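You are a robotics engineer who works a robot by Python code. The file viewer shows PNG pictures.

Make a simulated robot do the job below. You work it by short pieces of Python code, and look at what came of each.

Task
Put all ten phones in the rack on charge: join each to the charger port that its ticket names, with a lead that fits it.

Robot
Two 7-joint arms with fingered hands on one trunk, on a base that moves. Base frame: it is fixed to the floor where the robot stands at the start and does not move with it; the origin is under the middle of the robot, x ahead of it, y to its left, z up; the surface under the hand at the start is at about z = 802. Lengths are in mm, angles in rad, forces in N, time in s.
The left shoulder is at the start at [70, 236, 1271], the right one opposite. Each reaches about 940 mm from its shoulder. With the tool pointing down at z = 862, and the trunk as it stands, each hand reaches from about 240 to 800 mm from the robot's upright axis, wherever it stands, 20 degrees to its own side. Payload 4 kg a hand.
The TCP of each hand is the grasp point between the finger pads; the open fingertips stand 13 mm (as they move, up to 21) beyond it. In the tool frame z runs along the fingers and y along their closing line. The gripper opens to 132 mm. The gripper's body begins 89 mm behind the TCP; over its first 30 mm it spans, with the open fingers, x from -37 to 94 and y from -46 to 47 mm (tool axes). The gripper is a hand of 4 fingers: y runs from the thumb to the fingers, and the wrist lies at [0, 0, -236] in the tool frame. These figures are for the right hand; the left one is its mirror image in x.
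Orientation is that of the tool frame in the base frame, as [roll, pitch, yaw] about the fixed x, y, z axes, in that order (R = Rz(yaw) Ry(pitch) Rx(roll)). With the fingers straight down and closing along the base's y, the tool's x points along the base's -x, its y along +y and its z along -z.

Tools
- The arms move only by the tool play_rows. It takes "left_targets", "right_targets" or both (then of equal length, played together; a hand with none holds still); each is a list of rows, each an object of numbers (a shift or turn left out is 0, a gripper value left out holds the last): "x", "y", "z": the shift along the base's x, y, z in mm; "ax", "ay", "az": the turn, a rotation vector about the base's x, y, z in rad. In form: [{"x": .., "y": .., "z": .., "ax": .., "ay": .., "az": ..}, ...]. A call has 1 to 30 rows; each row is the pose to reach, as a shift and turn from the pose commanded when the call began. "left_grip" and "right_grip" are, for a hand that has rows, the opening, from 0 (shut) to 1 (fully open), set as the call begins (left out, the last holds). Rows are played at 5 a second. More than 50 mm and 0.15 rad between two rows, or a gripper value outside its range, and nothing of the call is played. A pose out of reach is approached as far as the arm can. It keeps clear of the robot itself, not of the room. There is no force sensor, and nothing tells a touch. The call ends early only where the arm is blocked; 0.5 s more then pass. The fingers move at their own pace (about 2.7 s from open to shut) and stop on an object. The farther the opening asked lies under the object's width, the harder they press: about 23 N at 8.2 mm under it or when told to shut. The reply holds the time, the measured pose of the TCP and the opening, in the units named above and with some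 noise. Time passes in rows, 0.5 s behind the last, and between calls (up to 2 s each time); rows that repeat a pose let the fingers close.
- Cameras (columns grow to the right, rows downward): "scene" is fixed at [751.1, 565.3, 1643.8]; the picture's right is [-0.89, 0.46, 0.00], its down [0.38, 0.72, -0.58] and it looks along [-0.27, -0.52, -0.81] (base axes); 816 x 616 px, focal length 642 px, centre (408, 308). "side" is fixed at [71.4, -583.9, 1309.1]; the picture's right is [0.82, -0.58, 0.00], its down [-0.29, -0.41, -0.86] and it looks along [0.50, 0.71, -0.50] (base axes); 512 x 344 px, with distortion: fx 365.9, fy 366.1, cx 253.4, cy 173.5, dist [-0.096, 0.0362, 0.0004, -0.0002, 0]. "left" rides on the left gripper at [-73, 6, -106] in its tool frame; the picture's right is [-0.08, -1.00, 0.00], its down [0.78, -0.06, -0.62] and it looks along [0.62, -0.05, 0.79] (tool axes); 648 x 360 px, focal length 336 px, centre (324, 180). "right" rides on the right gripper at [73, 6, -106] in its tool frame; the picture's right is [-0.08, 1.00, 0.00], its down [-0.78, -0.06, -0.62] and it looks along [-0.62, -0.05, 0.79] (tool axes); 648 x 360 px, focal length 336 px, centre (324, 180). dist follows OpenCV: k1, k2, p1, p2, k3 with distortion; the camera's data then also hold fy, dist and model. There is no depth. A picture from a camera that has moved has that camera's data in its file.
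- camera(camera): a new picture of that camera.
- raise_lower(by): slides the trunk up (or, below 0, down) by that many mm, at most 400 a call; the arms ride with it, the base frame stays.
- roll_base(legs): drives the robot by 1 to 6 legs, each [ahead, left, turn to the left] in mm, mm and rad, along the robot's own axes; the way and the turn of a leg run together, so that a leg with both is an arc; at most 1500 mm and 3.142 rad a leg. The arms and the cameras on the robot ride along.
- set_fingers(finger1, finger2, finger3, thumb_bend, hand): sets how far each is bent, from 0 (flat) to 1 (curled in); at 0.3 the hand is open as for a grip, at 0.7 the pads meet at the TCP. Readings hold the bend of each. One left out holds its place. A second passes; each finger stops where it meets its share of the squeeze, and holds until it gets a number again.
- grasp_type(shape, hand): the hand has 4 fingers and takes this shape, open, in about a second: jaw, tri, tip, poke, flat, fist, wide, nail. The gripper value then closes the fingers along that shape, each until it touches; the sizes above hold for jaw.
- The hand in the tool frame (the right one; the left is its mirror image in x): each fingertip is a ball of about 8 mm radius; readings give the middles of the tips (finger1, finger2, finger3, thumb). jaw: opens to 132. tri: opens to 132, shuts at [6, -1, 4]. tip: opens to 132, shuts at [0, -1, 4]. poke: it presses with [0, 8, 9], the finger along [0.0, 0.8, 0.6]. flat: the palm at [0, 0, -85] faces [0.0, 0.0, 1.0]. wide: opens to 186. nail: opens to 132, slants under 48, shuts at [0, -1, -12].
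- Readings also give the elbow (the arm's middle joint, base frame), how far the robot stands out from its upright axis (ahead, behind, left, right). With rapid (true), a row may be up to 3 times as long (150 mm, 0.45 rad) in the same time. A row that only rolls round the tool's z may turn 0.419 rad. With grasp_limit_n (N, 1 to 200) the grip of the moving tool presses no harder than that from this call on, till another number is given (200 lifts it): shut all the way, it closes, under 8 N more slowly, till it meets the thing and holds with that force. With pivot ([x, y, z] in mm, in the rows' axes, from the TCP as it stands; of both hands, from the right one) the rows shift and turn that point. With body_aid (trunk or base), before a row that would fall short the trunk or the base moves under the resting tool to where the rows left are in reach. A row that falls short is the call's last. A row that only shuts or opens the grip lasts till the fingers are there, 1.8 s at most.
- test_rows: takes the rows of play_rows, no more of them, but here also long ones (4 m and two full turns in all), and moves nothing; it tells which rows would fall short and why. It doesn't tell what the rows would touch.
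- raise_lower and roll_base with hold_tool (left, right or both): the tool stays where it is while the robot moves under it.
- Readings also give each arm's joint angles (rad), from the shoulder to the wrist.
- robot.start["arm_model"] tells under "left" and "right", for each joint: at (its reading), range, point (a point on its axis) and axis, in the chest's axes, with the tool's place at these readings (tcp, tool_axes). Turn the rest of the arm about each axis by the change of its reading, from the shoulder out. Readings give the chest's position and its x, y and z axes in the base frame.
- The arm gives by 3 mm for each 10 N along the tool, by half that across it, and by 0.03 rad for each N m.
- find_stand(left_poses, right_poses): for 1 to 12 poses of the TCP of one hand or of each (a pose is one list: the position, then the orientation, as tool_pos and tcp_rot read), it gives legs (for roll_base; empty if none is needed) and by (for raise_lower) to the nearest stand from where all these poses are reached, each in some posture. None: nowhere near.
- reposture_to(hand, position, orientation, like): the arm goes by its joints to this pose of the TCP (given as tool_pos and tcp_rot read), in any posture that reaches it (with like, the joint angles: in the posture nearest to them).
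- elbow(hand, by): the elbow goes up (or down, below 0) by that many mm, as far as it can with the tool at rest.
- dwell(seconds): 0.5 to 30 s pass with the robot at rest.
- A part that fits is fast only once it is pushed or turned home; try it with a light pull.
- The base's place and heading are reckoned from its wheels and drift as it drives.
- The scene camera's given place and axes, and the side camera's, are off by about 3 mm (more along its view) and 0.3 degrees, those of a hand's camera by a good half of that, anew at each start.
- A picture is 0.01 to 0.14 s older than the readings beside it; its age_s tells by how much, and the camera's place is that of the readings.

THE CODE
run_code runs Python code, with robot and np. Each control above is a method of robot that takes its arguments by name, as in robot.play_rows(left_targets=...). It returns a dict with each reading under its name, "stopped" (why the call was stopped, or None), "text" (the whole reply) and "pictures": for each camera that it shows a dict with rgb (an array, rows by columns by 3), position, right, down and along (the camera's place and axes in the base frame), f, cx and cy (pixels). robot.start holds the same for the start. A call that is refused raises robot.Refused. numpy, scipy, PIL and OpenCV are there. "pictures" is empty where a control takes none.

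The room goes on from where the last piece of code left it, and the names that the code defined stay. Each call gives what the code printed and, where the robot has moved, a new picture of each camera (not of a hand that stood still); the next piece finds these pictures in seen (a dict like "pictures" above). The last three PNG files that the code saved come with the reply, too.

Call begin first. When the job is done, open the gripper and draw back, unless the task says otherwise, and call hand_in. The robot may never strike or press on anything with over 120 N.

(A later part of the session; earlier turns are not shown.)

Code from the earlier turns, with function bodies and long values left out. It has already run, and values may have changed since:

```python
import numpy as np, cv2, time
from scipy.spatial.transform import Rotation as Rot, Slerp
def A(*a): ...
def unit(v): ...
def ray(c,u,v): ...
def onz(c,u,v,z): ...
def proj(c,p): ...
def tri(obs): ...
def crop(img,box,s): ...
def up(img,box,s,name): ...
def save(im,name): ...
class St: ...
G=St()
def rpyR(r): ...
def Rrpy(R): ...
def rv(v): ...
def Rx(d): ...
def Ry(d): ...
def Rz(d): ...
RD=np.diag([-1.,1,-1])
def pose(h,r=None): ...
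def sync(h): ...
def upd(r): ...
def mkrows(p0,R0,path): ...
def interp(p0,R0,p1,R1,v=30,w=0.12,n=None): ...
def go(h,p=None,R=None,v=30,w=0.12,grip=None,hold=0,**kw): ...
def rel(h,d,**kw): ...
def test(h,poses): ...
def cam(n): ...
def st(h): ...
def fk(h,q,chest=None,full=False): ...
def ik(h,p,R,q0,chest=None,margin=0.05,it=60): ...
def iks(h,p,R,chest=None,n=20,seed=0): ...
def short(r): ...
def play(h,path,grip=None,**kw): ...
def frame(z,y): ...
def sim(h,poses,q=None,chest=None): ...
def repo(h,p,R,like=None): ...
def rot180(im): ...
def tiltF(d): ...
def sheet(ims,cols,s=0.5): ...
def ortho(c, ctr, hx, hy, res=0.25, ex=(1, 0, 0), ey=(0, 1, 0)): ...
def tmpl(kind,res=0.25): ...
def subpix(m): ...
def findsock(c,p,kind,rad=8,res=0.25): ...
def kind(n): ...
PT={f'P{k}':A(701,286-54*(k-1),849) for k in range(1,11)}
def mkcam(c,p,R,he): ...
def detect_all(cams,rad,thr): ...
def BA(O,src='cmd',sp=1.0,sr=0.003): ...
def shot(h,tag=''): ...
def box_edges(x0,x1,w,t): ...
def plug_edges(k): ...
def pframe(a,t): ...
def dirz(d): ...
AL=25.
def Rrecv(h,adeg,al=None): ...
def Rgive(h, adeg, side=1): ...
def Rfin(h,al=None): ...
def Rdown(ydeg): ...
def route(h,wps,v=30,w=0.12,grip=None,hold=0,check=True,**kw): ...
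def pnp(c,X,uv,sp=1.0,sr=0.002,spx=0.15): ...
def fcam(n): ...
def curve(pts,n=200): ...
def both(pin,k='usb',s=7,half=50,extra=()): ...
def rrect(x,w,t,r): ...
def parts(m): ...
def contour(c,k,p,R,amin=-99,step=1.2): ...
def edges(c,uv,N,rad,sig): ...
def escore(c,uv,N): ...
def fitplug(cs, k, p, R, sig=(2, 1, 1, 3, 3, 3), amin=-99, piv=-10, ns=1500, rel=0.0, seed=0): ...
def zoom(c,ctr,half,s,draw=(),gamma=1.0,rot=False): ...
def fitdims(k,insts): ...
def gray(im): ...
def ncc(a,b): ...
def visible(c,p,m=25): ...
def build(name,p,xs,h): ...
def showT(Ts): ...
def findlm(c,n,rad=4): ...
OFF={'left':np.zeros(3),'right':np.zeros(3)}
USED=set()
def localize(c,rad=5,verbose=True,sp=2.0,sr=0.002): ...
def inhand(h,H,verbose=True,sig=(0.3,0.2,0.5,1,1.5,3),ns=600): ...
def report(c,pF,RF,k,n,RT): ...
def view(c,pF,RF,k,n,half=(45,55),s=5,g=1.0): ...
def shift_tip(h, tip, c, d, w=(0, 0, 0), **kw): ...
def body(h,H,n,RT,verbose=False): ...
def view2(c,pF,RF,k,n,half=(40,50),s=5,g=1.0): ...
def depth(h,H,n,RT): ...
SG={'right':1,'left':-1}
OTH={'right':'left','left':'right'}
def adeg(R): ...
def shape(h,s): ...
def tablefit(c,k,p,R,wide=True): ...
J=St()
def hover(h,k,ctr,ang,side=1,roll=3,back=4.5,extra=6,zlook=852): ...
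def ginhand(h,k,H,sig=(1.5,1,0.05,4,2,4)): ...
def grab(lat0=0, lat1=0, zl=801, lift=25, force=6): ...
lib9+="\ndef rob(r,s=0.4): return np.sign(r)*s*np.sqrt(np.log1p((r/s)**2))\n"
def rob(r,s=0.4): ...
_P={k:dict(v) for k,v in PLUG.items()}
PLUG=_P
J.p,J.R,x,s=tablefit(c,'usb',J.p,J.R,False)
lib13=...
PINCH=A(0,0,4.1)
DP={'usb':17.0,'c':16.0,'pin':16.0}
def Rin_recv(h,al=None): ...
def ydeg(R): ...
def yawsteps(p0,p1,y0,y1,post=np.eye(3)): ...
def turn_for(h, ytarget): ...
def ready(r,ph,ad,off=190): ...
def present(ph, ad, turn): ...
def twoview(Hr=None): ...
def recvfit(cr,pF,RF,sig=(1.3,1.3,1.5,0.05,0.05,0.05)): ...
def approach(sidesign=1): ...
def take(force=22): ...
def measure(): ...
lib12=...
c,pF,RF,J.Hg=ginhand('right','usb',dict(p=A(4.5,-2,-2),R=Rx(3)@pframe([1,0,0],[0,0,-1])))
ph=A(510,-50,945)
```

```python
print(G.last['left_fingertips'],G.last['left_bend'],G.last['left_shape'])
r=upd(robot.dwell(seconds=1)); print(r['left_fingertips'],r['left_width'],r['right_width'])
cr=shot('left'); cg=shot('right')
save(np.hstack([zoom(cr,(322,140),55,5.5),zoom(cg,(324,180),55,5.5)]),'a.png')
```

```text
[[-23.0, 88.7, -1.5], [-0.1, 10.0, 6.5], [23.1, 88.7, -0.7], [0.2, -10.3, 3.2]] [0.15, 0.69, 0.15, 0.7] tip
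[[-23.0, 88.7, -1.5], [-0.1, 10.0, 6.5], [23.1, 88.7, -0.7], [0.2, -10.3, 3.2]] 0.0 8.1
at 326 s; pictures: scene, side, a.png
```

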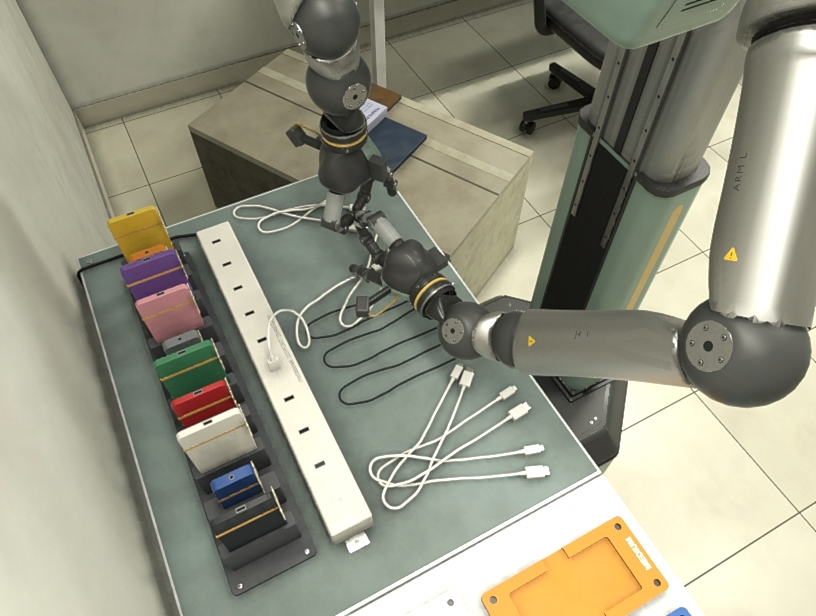

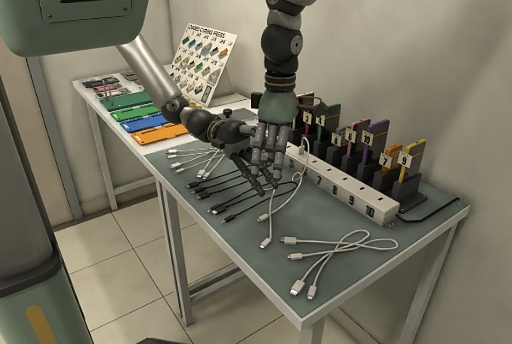

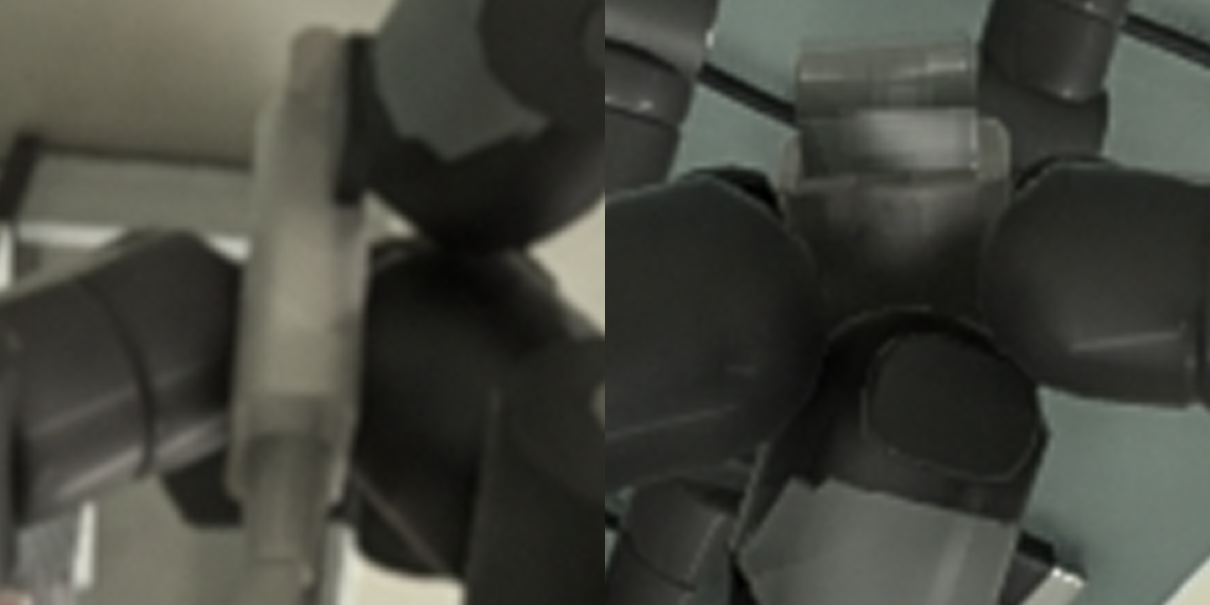

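```python
lib13=lib13.replace("""w=G.last[r+'_width']; print('receiver width',w)
    if not 1.0<w<8: raise RuntimeError('bad pinch')""","""w=gap(r); print('receiver gap',w,G.last[r+'_width'])
    if not 16.5<w<26: raise RuntimeError('bad pinch')""").replace("print('receiver width',G.last[r+'_width'])","print('receiver gap',gap(r),G.last[r+'_fingertips'])").replace("; shape(r,'tip')\n","; upd(robot.grasp_type(shape='tip',hand=r))\n")
lib13+="\ndef gap(h):\n    f=G.last[h+'_fingertips']; return round(f[1][1]-f[3][1],1)\n"
open('lib13.py','w').write(lib13); exec(lib13)
take()
```

```text
receiver gap 20.3 0.0
receiver gap 19.5 [[-23.0, 88.7, -1.5], [-0.1, 10.0, 6.5], [23.1, 85.3, -0.2], [-0.2, -9.5, 3.3]]
in receiver [17.65 -0.77 -1.11] rot [-2.68 -5.07 -0.38] rel [-0.11  0.78 -0.44] 4.56
at 334 s; pictures: scene, right, left, side, b.png
```

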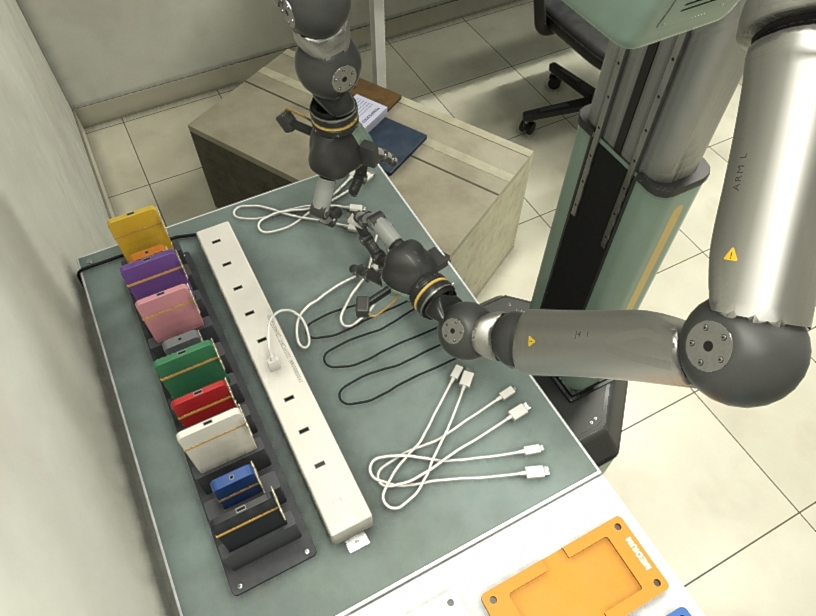

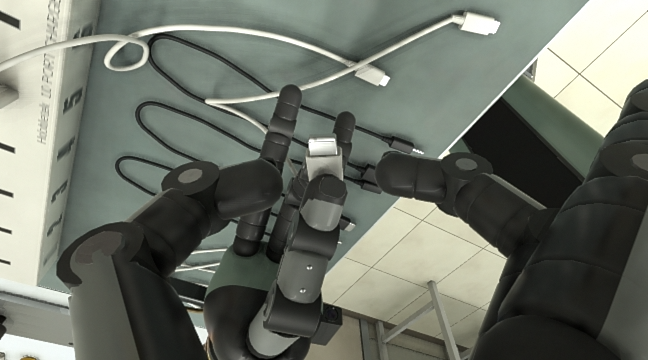

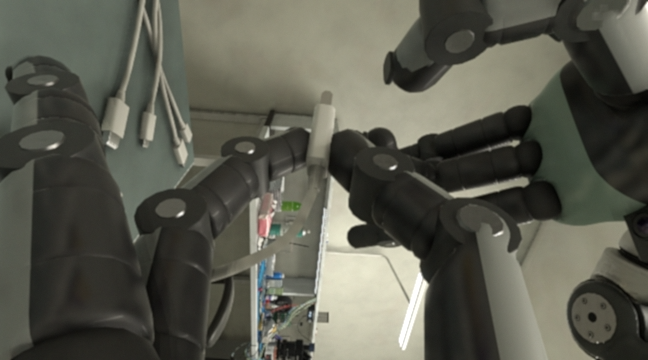

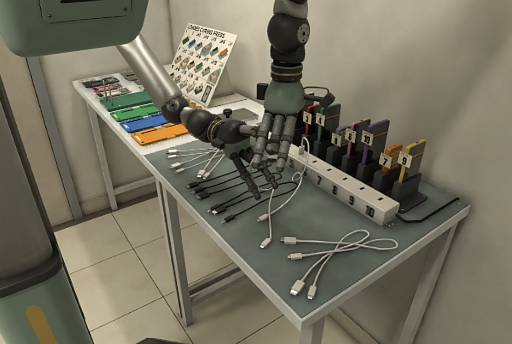

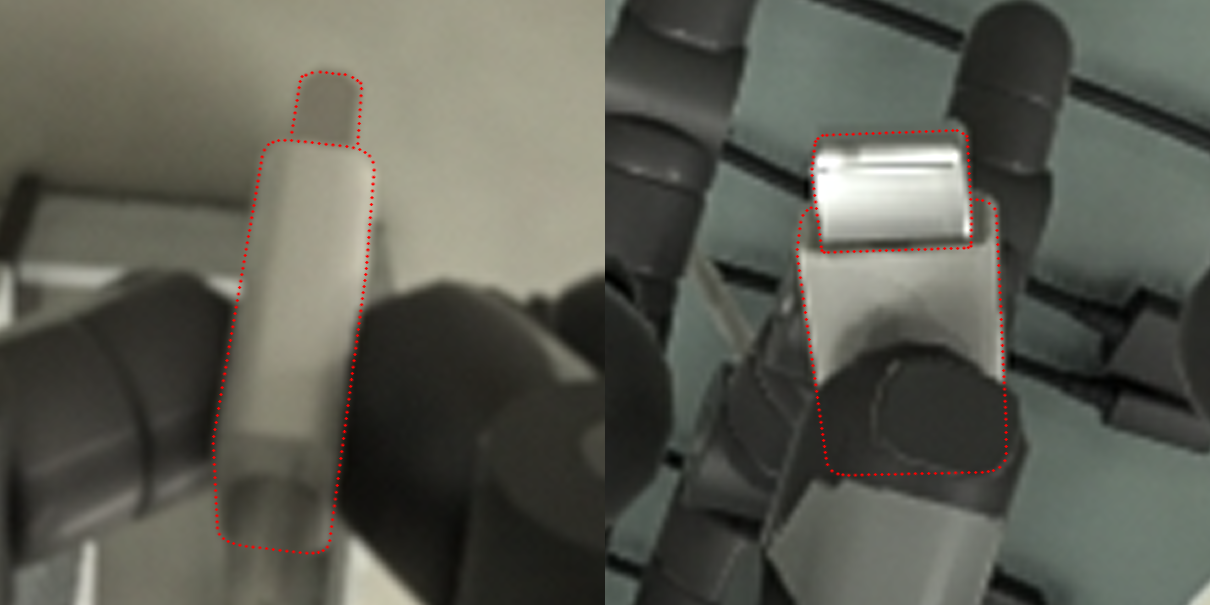

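```python
lib14=r'''
PARK={'right':A(500,-300,1000),'left':A(500,380,1000)}
def park(g,p=None,first=True):
    p=PARK[g]+A(0,BASEY(),0) if p is None else A(p)
    if first: rel(g,G.cmd[g][1]@J.Hg['R'][:,0]*22+A(0,0,40),v=20)
    y0,d=turn_for(g,90*SG[g]); d0=((90*SG[g]-y0)+180)%360-180
    d=min([d0-360,d0,d0+360],key=lambda dd:abs(G.last[g+'_joint angles'][6]-SG[g]*np.radians(dd)-1.2))
    route(g,yawsteps(G.cmd[g][0],p,y0,y0+d),v=35,w=0.14)
def BASEY(): return G.last['robot x, y, heading'][1]
def RT(r): return pframe([0,0,-1],[0,-SG[r],0])
def tippose(r,n,d,H=None,frac=1.0):
    H=H or J.H; R=RT(r)@H['R'].T
    if frac!=1:
        R0=Rfin(r); w=Rot.from_matrix(R@R0.T).as_rotvec(); w[0]*=frac; R=rv(w)@R0
    tip=H['p']+PLUG[H['k']]['tl']*H['R'][:,0]
    return PT[n]-OFF[r]+A(d)-R@tip,R
def swing(n,via,zmid=935):
    r=OTH[J.h]; J.r=r; J.n=n; p0,R0=G.cmd[r]; phi=np.degrees(np.arctan2(R0[1,2],R0[0,2])); y0=phi+180
    d=((90*SG[r]-y0)*-SG[r])%360*-SG[r]
    pe,Re=tippose(r,n,via[0],frac=0.7); p1=p0+A(20,0,-8); p2=A(min(pe[0]-80,620),p0[1]+0.8*(pe[1]-p0[1]),zmid)
    wps=[(p1,Rdown(y0))]+yawsteps(p1,p2,y0,y0+d); wps[-1]=(wps[-1][0],Ry(-12)@wps[-1][1])
    route(r,wps+[(pe,Re)],v=16,w=0.1)
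    if max(G.last[r+'_bend'][0],G.last[r+'_bend'][2])>0.07: upd(robot.set_fingers(hand=r,finger1=0,finger3=0))
    for v in via[1:]: go(r,*tippose(r,n,v,frac=0.7),v=7)
    go(r,hold=1); look()
def look(name='a.png',fit=True):
    r,n,k=J.r,J.n,J.k
    c,pF,RF,H=inhand(r,J.H); tip,e,rr=report(c,pF,RF,k,n,RT(r)); J.Hn=H; J.c,J.tip,J.e,J.rr=c,tip,e,rr
    im=view(c,pF,RF,k,n,half=(60,60),s=5,g=0.75)
    if name: save(im,name)
    return im
def where(verbose=False):
    r=J.r; c=localize(shot(r),verbose=verbose); p,R=c['loc']; H=J.H
    if c['n']<2: print('few landmarks',c['n'])
    pF=p+R@H['p']; RF=R@H['R']; tip=pF+PLUG[J.k]['tl']*RF[:,0]; J.c=c; J.tip=tip; J.e=tip-PT[J.n]; J.lag=p-G.cmd[r][0]
    J.rr=np.degrees(Rot.from_matrix(RF@RT(r).T).as_rotvec()); J.pF,J.RF=pF,RF
    return J.e
def snap(s=4.2): 
    return zoom(J.c,PT[J.n]+A(0,0,10),(32,50),s,[('plug',J.k,J.pF,J.RF)] if J.e[2]>-0.5 else [],rot=True,gamma=0.75)
def servo(d,tol=0.35,n=4,gain=0.9):
    for i in range(n):
        err=A(d)-J.e
        if np.abs(err*A(1,1,0.7)).max()<tol: break
        shift_tip(J.r,J.tip,J.c,err*gain,v=2,hold=2); where()
    print('at',J.e,'lag',J.lag,'n',J.c['n'])
def align(frac=0.75):
    r=J.r; J.H=J.Hn; where()
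    R=RT(r)@J.H['R'].T; w=Rot.from_matrix(R@Rfin(r).T).as_rotvec(); w[0]*=frac; Rw=rv(w)@Rfin(r)
    rot=np.degrees(Rot.from_matrix(Rw@J.c['loc'][1].T).as_rotvec())
    shift_tip(r,J.tip,J.c,A(-3,0,5)-J.e,rot,v=4,w=0.02,hold=2)
    im=look(None); J.H=J.Hn; where(); J.ims=[snap()]
def enter(bias=(0,0)):
    r=J.r; d=unit(PT[J.n]-J.c['position']); sl=d[0]/-d[2]; b=A(*bias,0)
    servo(A(-1.5*sl,0,1.5)+b); J.b0=J.lag.copy(); J.ims.append(snap())
    servo(A(0.3,0,-0.3)+b,n=2); J.ims.append(snap())
    rel(r,A(0.2-0.5*J.e[0]+0.5*b[0],0.7*(b[1]-J.e[1]),-2),v=1,hold=2); where(); print('in ',J.e,'give',J.lag-J.b0); J.ims.append(snap())
    save(np.hstack(J.ims),'a.png')
def push(maxgive=6.5,step=1.5,slip=0.0):
    r=J.r; tl=PLUG[J.k]['tl']; ims=[]; last=J.e[2]; ok=False
    for i in range(16):
        rel(r,A(np.clip(-0.3*J.e[0],-.3,.3),np.clip(-0.3*J.e[1],-.3,.3),-step),v=1,hold=2); where(); gv=(J.lag-J.b0)[2]
        print('push',J.e,'give %.1f'%gv); ims.append(snap(3.5))
        if J.e[2]<-tl-0.3 and gv>4.5 and last-J.e[2]<0.6: ok=True; break
        if gv>maxgive or J.e[2]<-tl-4: break
        last=J.e[2]
    rel(r,A(0,0,max(gv,0)),v=2,hold=2); where(); print('relaxed',J.e,'give',J.lag-J.b0); ims.append(snap(3.5))
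    save(np.hstack(ims[-6:]),'b.png'); return ok
def tug():
    r=J.r; z0=J.e[2]; rel(r,A(0,0,2.0),v=1,hold=2); where(); print('tug: rose %.2f'%(J.e[2]-z0),'give',J.lag-J.b0); rose=J.e[2]-z0
    rel(r,A(0,0,-3.5),v=1,hold=1); rel(r,A(0,0,1.5),v=1,hold=1); return rose
def letgo(back=(75,20)):
    r=J.r; go(r,grip=0.16,hold=4); z_=G.cmd[r][1][:,2]
    rel(r,-z_*22,v=6,hold=1); c=localize(shot(r),verbose=False); k=J.k
    im=zoom(c,PT[J.n]+A(0,0,12),(60,50),5,[('plug',k+'_b',PT[J.n],RT(r))],rot=True,gamma=0.75)
    rel(r,-z_*(back[0]-22)+A(-back[1],0,0),v=10,hold=1); USED.add(J.n); save(im,'c.png')
'''
open('lib14.py','w').write(lib14); exec(lib14)
print(G.last['left_bend'],G.last['left_fingertips'])
park('right')
swing('P6',[(-5,-55,30),(-2,-45,14),(-2,0,14)]); print(G.last['left_bend'],G.last['left_fingertips'])
```

```text
[0.14, 0.69, 0.0, 0.7] [[-23.0, 88.7, -1.5], [-0.1, 10.0, 6.5], [23.3, 103.2, -12.6], [-0.2, -9.5, 3.3]]
loc P4:0.2 P6:0.3 P7:0.2 P8:0.1 Tgrey:0.2 d [ 1.12 -0.01 -0.22] [0.03 0.07 0.12]
fit [-0.01 -0.   -0.37  0.72 -1.45  1.05] 5.19
tip-socket [-2.29  0.11 12.51] tilt [ 3.02  0.83 -0.28]
[0.14, 0.69, 0.0, 0.7] [[-23.0, 88.7, -1.5], [-0.1, 10.0, 6.5], [23.6, 104.0, -12.7], [-0.2, -9.5, 3.3]]
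at 356 s; pictures: scene, right, left, side, a.png
```

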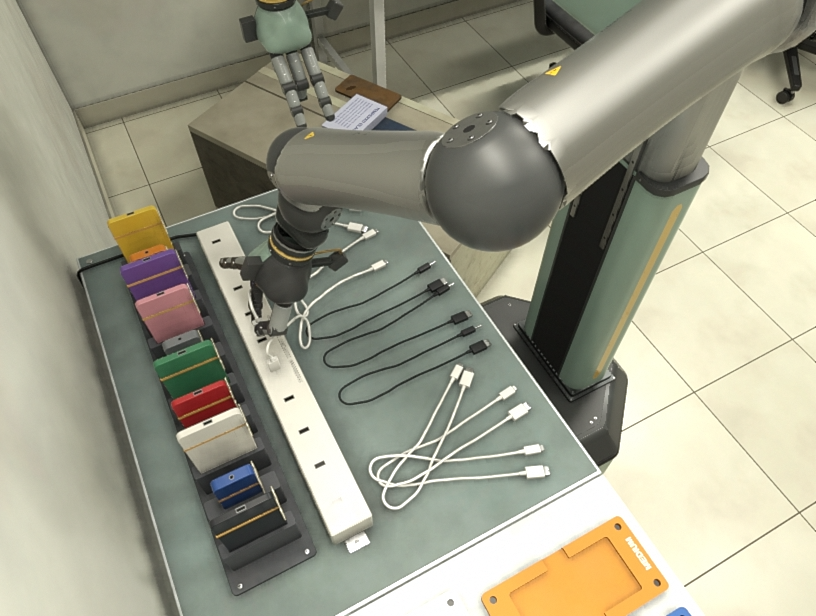

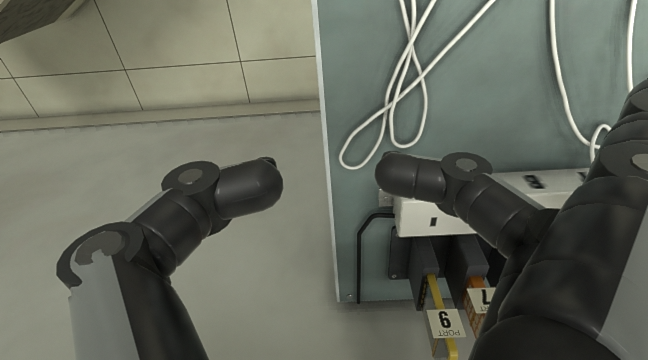

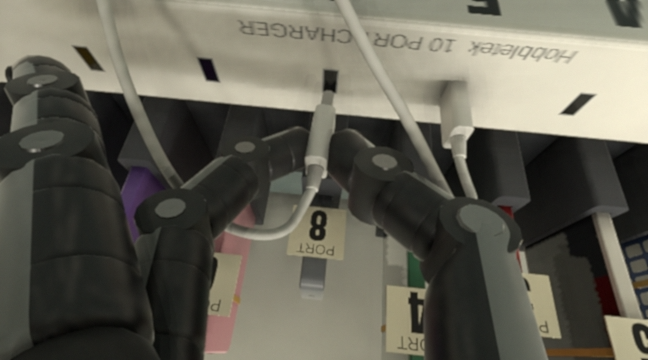

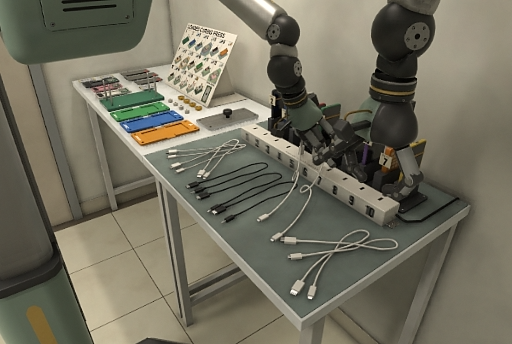

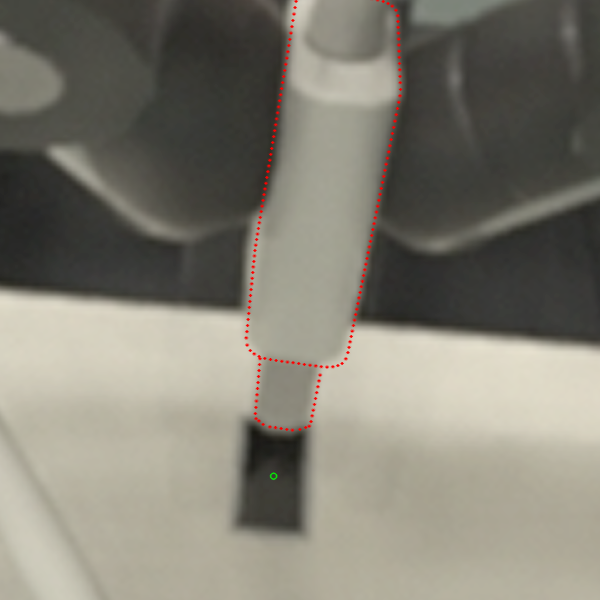

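```python
r=upd(robot.set_fingers(hand='left',finger1=0.02)); print(r['left_bend'],r['left_fingertips'])
if r['left_bend'][0]>0.07:
    r=upd(robot.set_fingers(hand='left',finger1=0.2)); print(r['left_bend'],r['left_fingertips'])
    r=upd(robot.set_fingers(hand='left',finger1=0.0)); print(r['left_bend'],r['left_fingertips'])
print(r['text'][-900:])
```

```text
[0.14, 0.69, 0.0, 0.7] [[-23.0, 88.7, -1.5], [-0.1, 10.0, 6.5], [23.6, 104.0, -12.7], [-0.2, -9.5, 3.3]]
[0.14, 0.69, 0.0, 0.7] [[-23.0, 88.7, -1.5], [-0.1, 10.0, 6.5], [23.6, 104.0, -12.7], [-0.2, -9.5, 3.3]]
[0.14, 0.69, 0.0, 0.7] [[-23.0, 88.7, -1.5], [-0.1, 10.0, 6.5], [23.6, 104.0, -12.7], [-0.2, -9.5, 3.3]]
0.013]
left_width: 85.8
left_shape: fingers
left_bend: [0.14, 0.69, 0.0, 0.7]
left_fingertips: [[-23.0, 88.7, -1.5], [-0.1, 10.0, 6.5], [23.6, 104.0, -12.7], [-0.2, -9.5, 3.3]]
left_joint angles: [1.367, 0.244, -2.016, 1.538, -0.845, -0.574, 1.178]
left_elbow: [525.5, 296.3, 1316.0]
right_tool_pos: [499.1, -303.5, 1001.8]
right_tcp_rot: [3.141, -0.002, -3.139]
right_width: 32.6
right_shape: nail
right_bend: [0.01, 0.64, 0.01, 0.5]
right_fingertips: [[22.2, 101.2, -12.0], [0.1, 25.2, -10.0], [-23.3, 101.7, -11.9], [0.2, -25.7, -11.8]]
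right_joint angles: [1.782, 1.096, -2.145, 2.248, -1.208, -0.162, 1.094]
right_elbow: [373.1, -533.6, 1419.2]
trunk travel left (down, up): [-878.0, 62.0]
robot x, y, heading: [118.4, -1.6, 0.005]
stands out: [595.0, 288.0, 367.0, 611.0]
chest position: [123.8, -2.1, 1398.2]
chest axes: [[1.0, 0.0019, -0.0034], [-0.0019, 1.0, 0.0012], [0.0034, -0.0012, 1.0]]
at 359 s; pictures: scene, side
```

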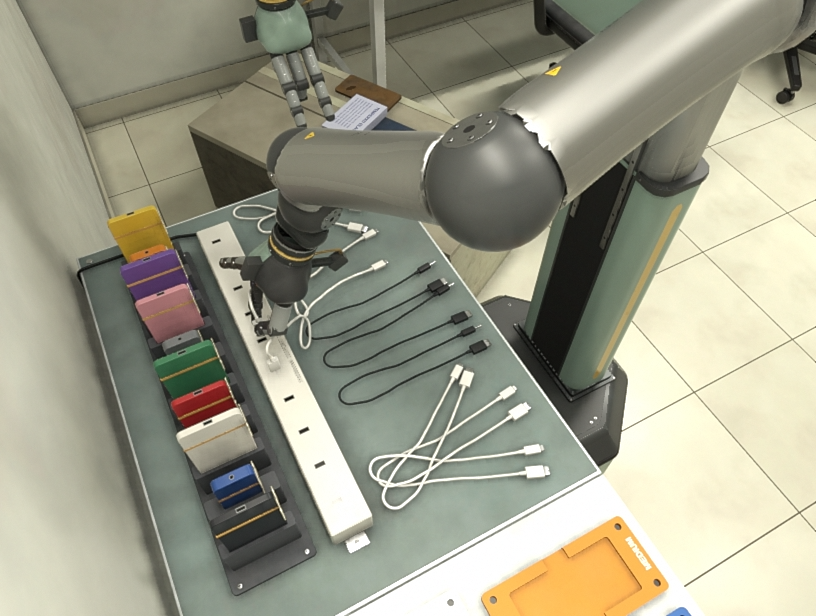

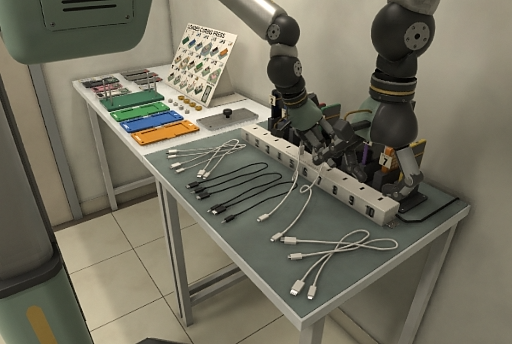

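```python
rel('left',[0,0,12],v=6)
r=upd(robot.set_fingers(hand='left',finger1=0.35)); print(r['left_bend'],r['left_fingertips'])
r=upd(robot.set_fingers(hand='left',finger1=0.0)); print(r['left_bend'],r['left_fingertips'])
r=upd(robot.dwell(seconds=1)); print(r['left_bend'],r['left_fingertips'])
look()
```

```text
[0.12, 0.69, 0.0, 0.7] [[-22.8, 91.8, -3.3], [-0.1, 10.0, 6.5], [23.6, 104.0, -12.7], [-0.2, -9.5, 3.3]]
[0.08, 0.69, 0.0, 0.7] [[-23.4, 96.1, -6.8], [-0.1, 10.0, 6.5], [23.6, 104.0, -12.7], [-0.2, -9.5, 3.3]]
[0.04, 0.69, 0.0, 0.7] [[-23.0, 100.1, -10.6], [-0.1, 10.0, 6.5], [23.6, 104.0, -12.7], [-0.2, -9.5, 3.3]]
loc P4:0.0 P7:0.1 P8:0.1 d [-0.51  0.12  0.1 ] [-0.03  0.    0.07]
fit [-0.01 -0.   -0.18 -1.51 -1.99  0.06] 5.27
tip-socket [-1.56  0.65 24.06] tilt [ 3.51 -0.25  1.9 ]
at 362 s; pictures: scene, left, side, a.png
```

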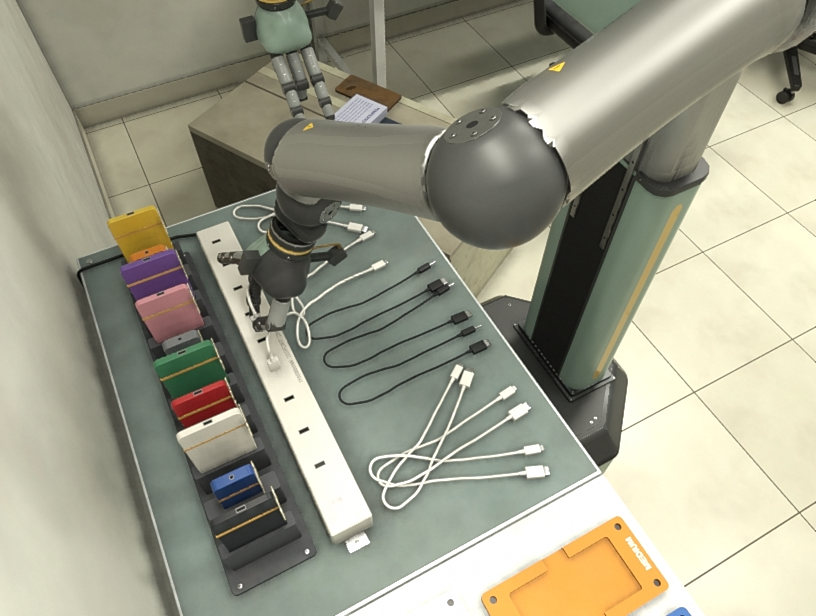

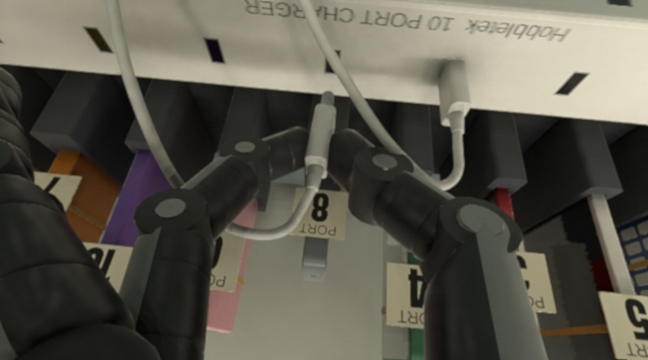

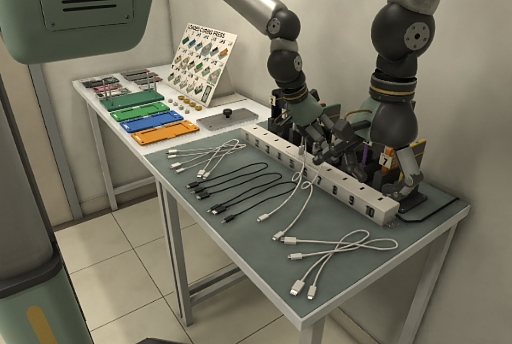

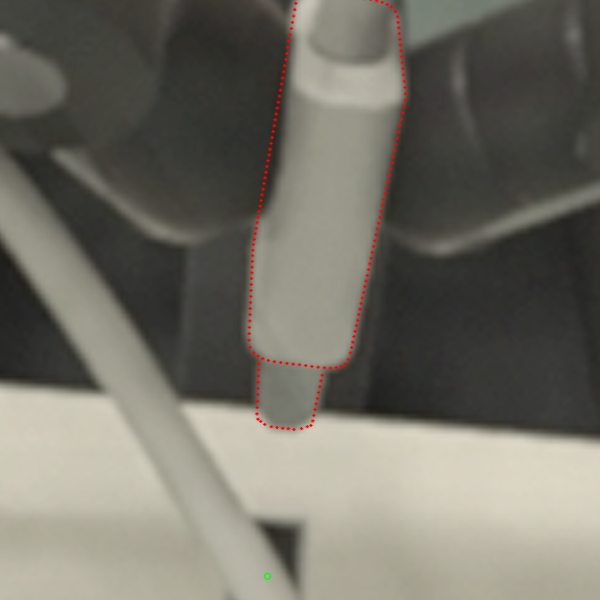

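```python
J.H=J.Hn
go('left',*tippose('left','P6',(-2,-25,24),frac=0.7),v=8)
go('left',*tippose('left','P6',(-2,-25,10),frac=0.7),v=8)
go('left',*tippose('left','P6',(-2,0,10),frac=0.7),v=6,hold=2)
look(None); align(); enter()
```

```text
loc P4:0.1 P7:0.1 Tgrey:0.2 d [-0.45 -1.17  0.04] [-0.03  0.    0.05]
fit [-0.01 -0.01 -0.04  0.19 -0.36  0.95] 4.85
tip-socket [-1.6  -0.39  8.21] tilt [2.51 0.83 0.44]
loc P4:0.1 P7:0.1 P8:0.0 Tgrey:0.2 d [-0.   -1.21 -0.92] [-0.02  0.02  0.05]
fit [-0.01 -0.01 -0.09  1.32  0.29 -1.22] 4.86
tip-socket [-2.64  0.49  5.11] tilt [ 1.44 -1.27 -1.59]
at [-1.82 -0.13  1.41] lag [ 0.65  0.07 -1.8 ] n 4
at [ 0.13  0.07 -0.28] lag [ 0.69  0.15 -1.95] n 4
in  [ 0.28 -0.14 -1.52] give [ 0.05 -0.08  0.61]
at 372 s; pictures: scene, left, side, a.png
```

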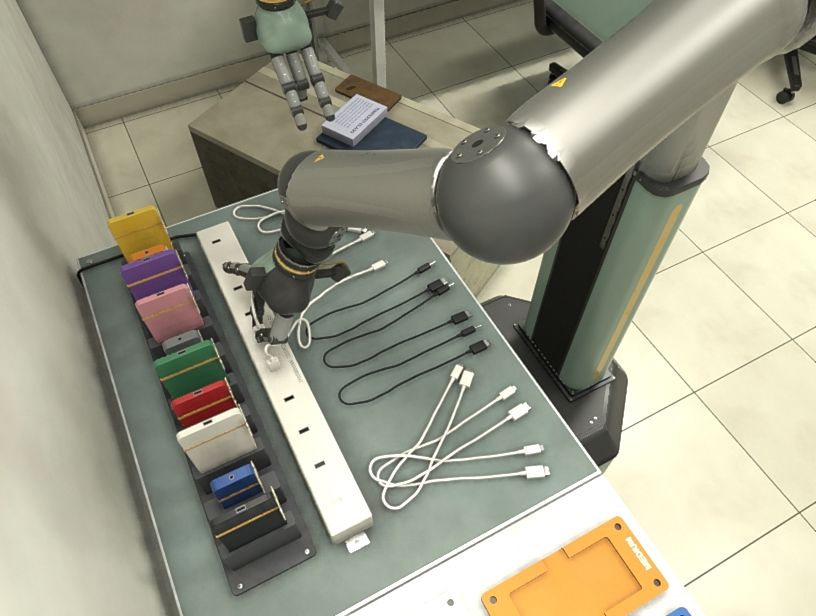

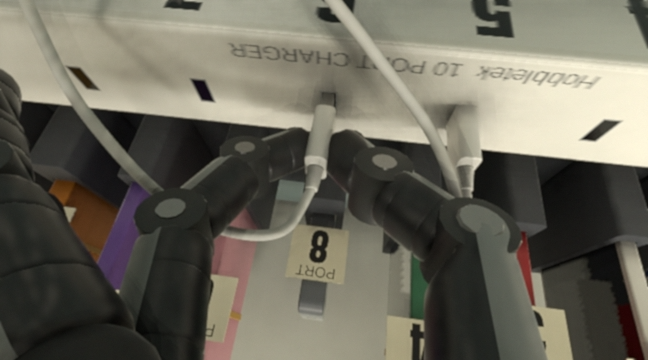

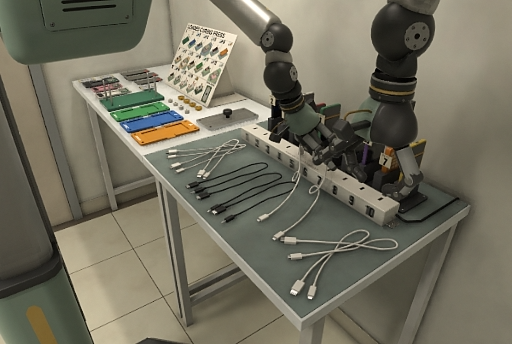

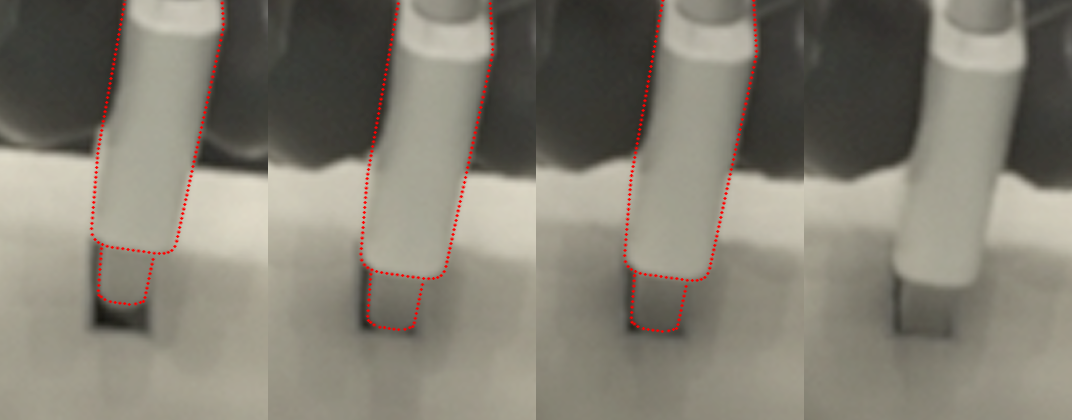

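```python
ok=push(); print(ok)
if ok:
    if tug()<1.2: letgo()
```

```text
push [-0.08  0.06 -2.14] give 1.5
push [ 0.33  0.08 -3.18] give 1.9
push [ 0.37 -0.17 -3.52] give 3.1
push [ 0.36 -0.11 -4.41] give 3.7
push [ 0.88 -0.31 -5.49] give 4.1
push [ 0.83 -0.75 -5.95] give 5.2
push [ 0.54 -0.6  -6.41] give 6.2
push [ 0.43 -0.19 -8.79] give 5.3
push [  0.32  -0.27 -10.09] give 5.5
push [  0.47  -0.34 -10.25] give 6.9
relaxed [-0.14 -0.08 -9.41] give [ 0.81 -0.71  0.85]
True
tug: rose 0.43 give [ 0.93 -0.33 -0.71]
at 390 s; pictures: scene, left, side, b.png, c.png
```

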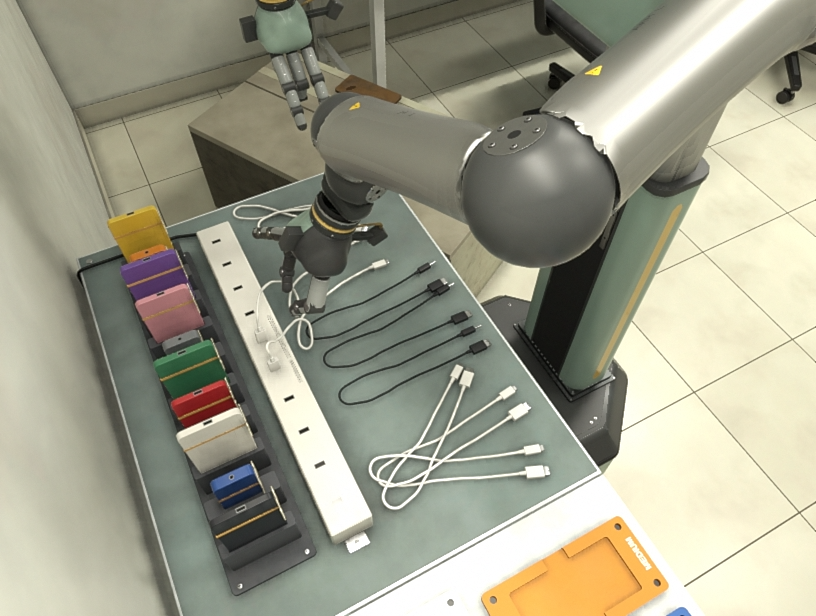

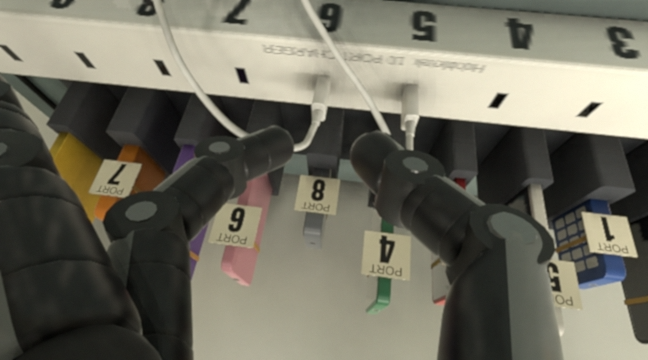

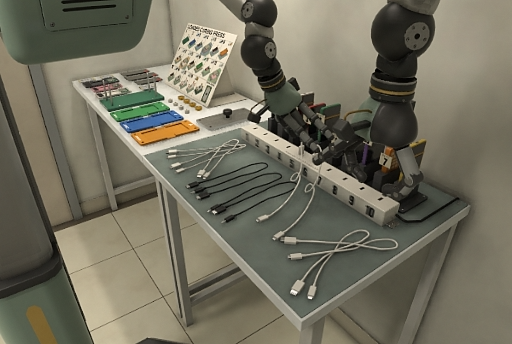

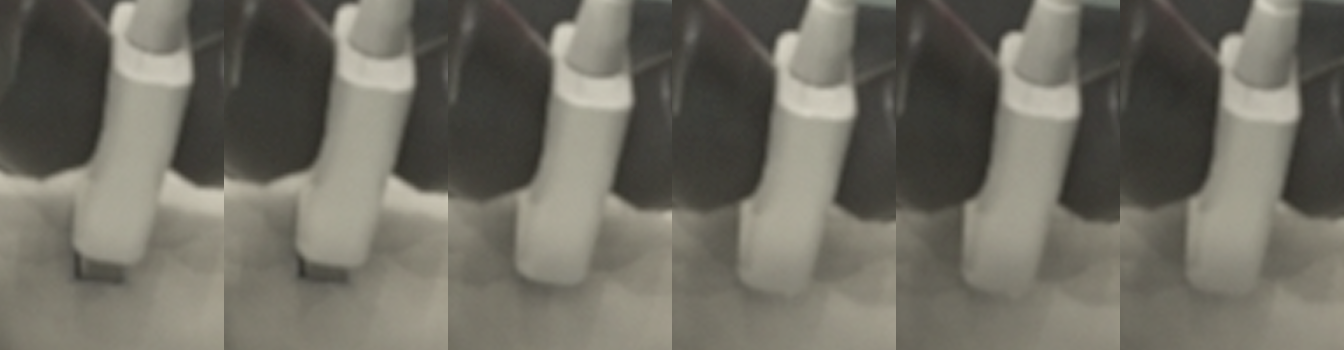

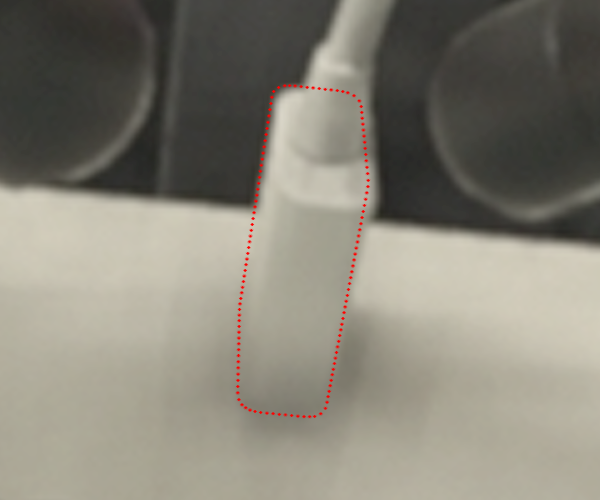

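```python
lib14=lib14.replace("def push(maxgive=6.5","def push(maxgive=8.5")
lib14+=r'''
def away(r,p=None):
    p=PARK[r]+A(0,BASEY(),0) if p is None else A(p); p0,R0=G.cmd[r]
    route(r,[(A(min(p0[0],600)-20,p0[1],max(p0[2]+30,990)),R0),(p,Rdown(90*SG[r]))],v=35)
def topview(c,x0=360,x1=670,y0=-320,y1=400,res=0.6,z=806):
    im=ortho(c,[(x0+x1)/2,(y0+y1)/2,z],(x1-x0)/2,(y1-y0)/2,res)[::-1,::-1].copy()
    for x in range(int(np.ceil(x0/50)*50),int(x1),50):
        cv2.putText(im,str(x),(0,int((x1-x)/res)+4),0,0.45,(255,255,0),1,cv2.LINE_AA)
        for y in range(int(np.ceil(y0/50)*50),int(y1),50): cv2.circle(im,(int((y1-y)/res),int((x1-x)/res)),1,(255,255,0),-1)
    for y in range(int(np.ceil(y0/50)*50),int(y1),50): cv2.putText(im,str(y),(int((y1-y)/res)-14,im.shape[0]-4),0,0.45,(255,255,0),1,cv2.LINE_AA)
    return im
def overview(name='a.png'): save(topview(fcam('scene')),name)
'''
open('lib14.py','w').write(lib14); exec(lib14)
away('left',[480,430,1000])
overview()
go('right',[450,50,900],Rgive('right',180)@Ry(0),v=35,grip=0.5); go('right',[410,50,880],Ry(20)@RD,v=30,hold=2)
c=shot('right'); save(topview(c,365,480,-70,200,0.22),'b.png')
```

```text
at 399 s; pictures: scene, right, left, side, a.png, b.png
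```

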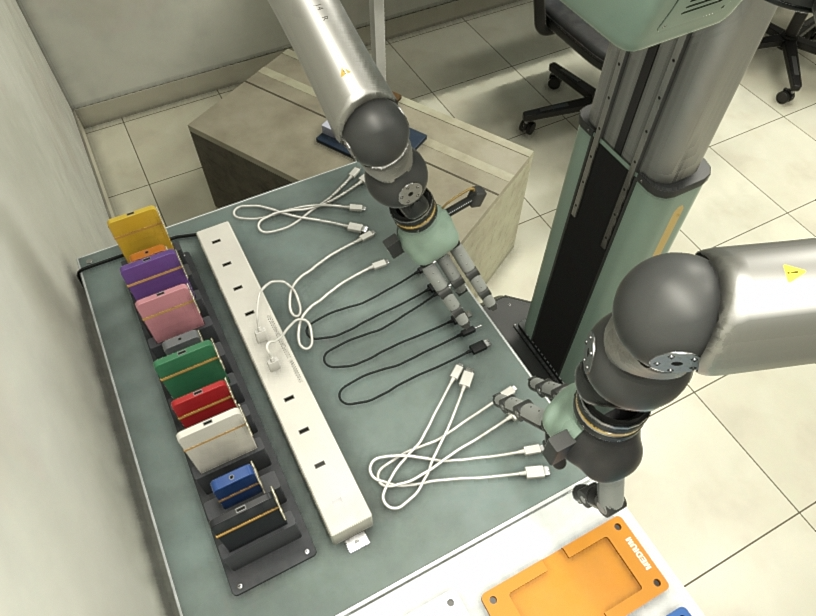

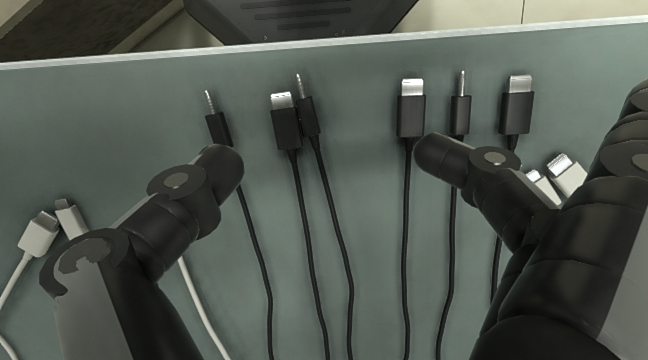

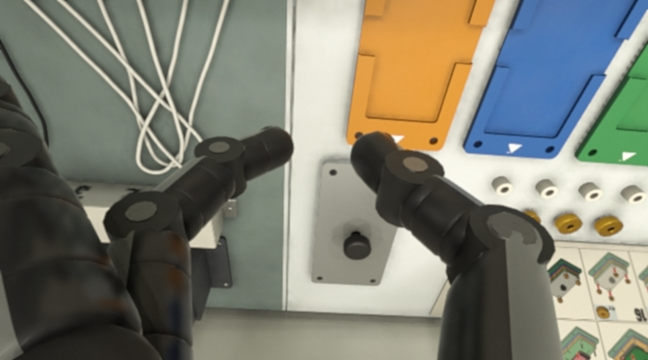

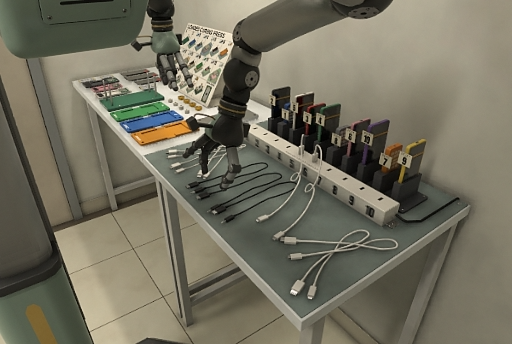

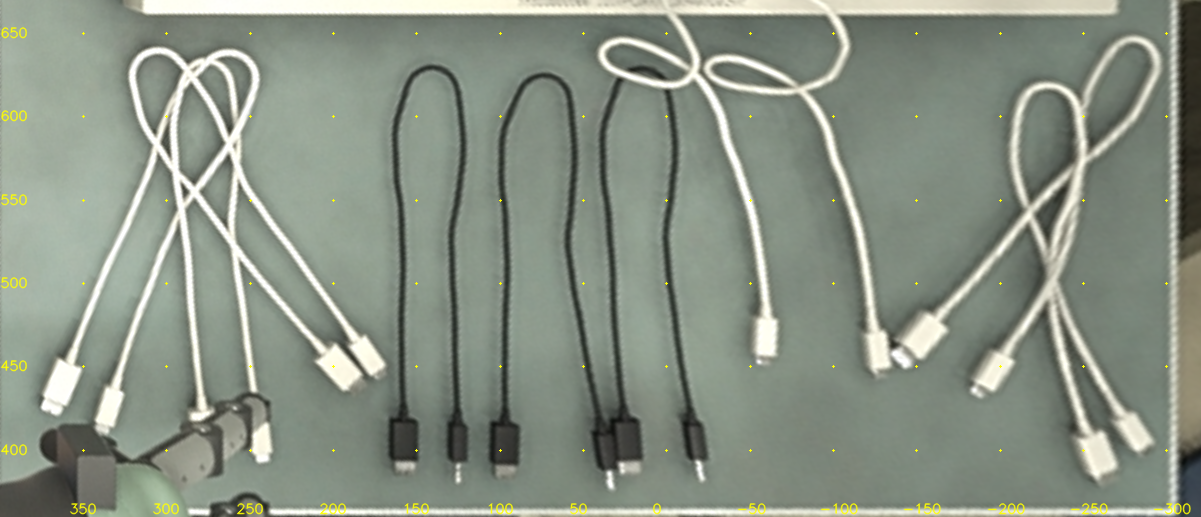

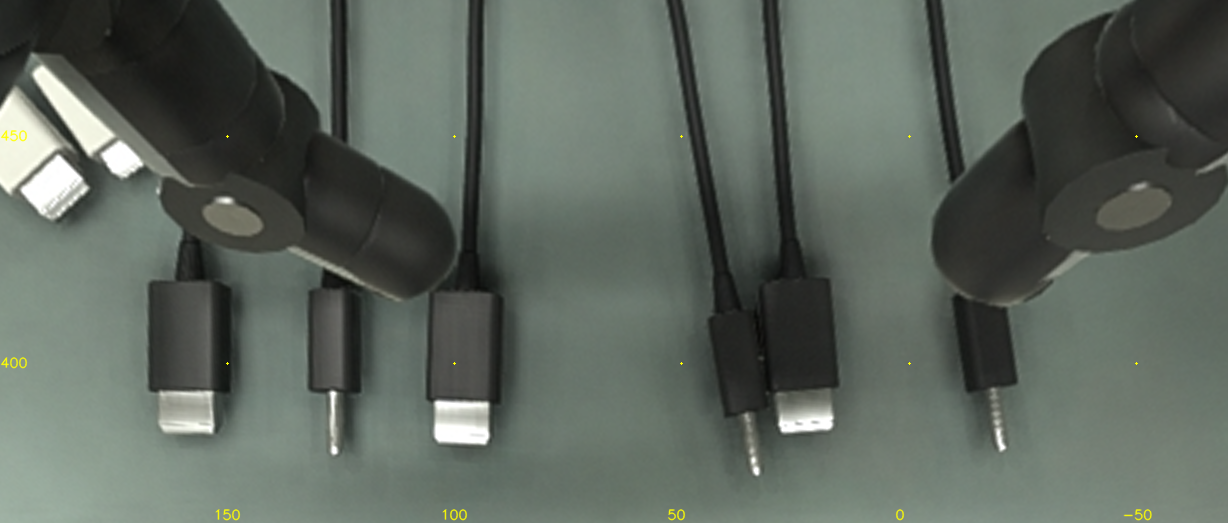

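```python
lib12=lib12.replace("""    go(h,P(lat1-np.sign(lat1-lat0)*2,zl),Rg,v=0.5,grip=0.02 if k=='usb' else 0.008,hold=8,grasp_limit_n=force)""",
"""    go(h,P(lat1-np.sign(lat1-lat0)*2,zl),Rg,v=1,grip=((m['W'] if J.back>0 else m['tw'])-2)/132,hold=2,grasp_limit_n=12)
    go(h,grip=0.02 if k=='usb' else 0.008,hold=3,grasp_limit_n=force)""")
lib12+=r'''
def putdown(ctr,ang,z=802.5,open_=None):
    h=J.h; m=PLUG[J.k]; a=dirz(ang); p0,R0=G.cmd[h]; d=(ang-adeg(R0@J.Hg['R'])+180)%360-180
    R=Rz(d)@R0; q=A(ctr[0],ctr[1],0)+a*m['L']/2-R@J.Hg['p']
    route(h,[([q[0],q[1],p0[2]],R)],v=8,w=0.08); 
    if max(G.last[h+'_bend'][0],G.last[h+'_bend'][2])>0.07: upd(robot.set_fingers(hand=h,finger1=0,finger3=0)); upd(robot.dwell(seconds=1.5))
    go(h,[q[0],q[1],z],R,v=4,hold=1,); go(h,grip=(open_ or m['W']+7)/132,hold=3,grasp_limit_n=12); rel(h,[0,0,35],v=8)
'''
open('lib12.py','w').write(lib12); exec(lib12)
go('right',[480,-150,1000],RD,v=35)
hover('left','usb',(404,98),180,side=1,back=-5,extra=2)
```

```text
look [392.41  98.15 804.49] 178.31159115629077 4.93
hover [391.96  97.82 804.5 ] 178.96470950023993 4.6 [ 0.45  0.22 -0.01 -0.17 -0.06  0.65]
at 409 s; pictures: scene, right, left, side, a.png
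```

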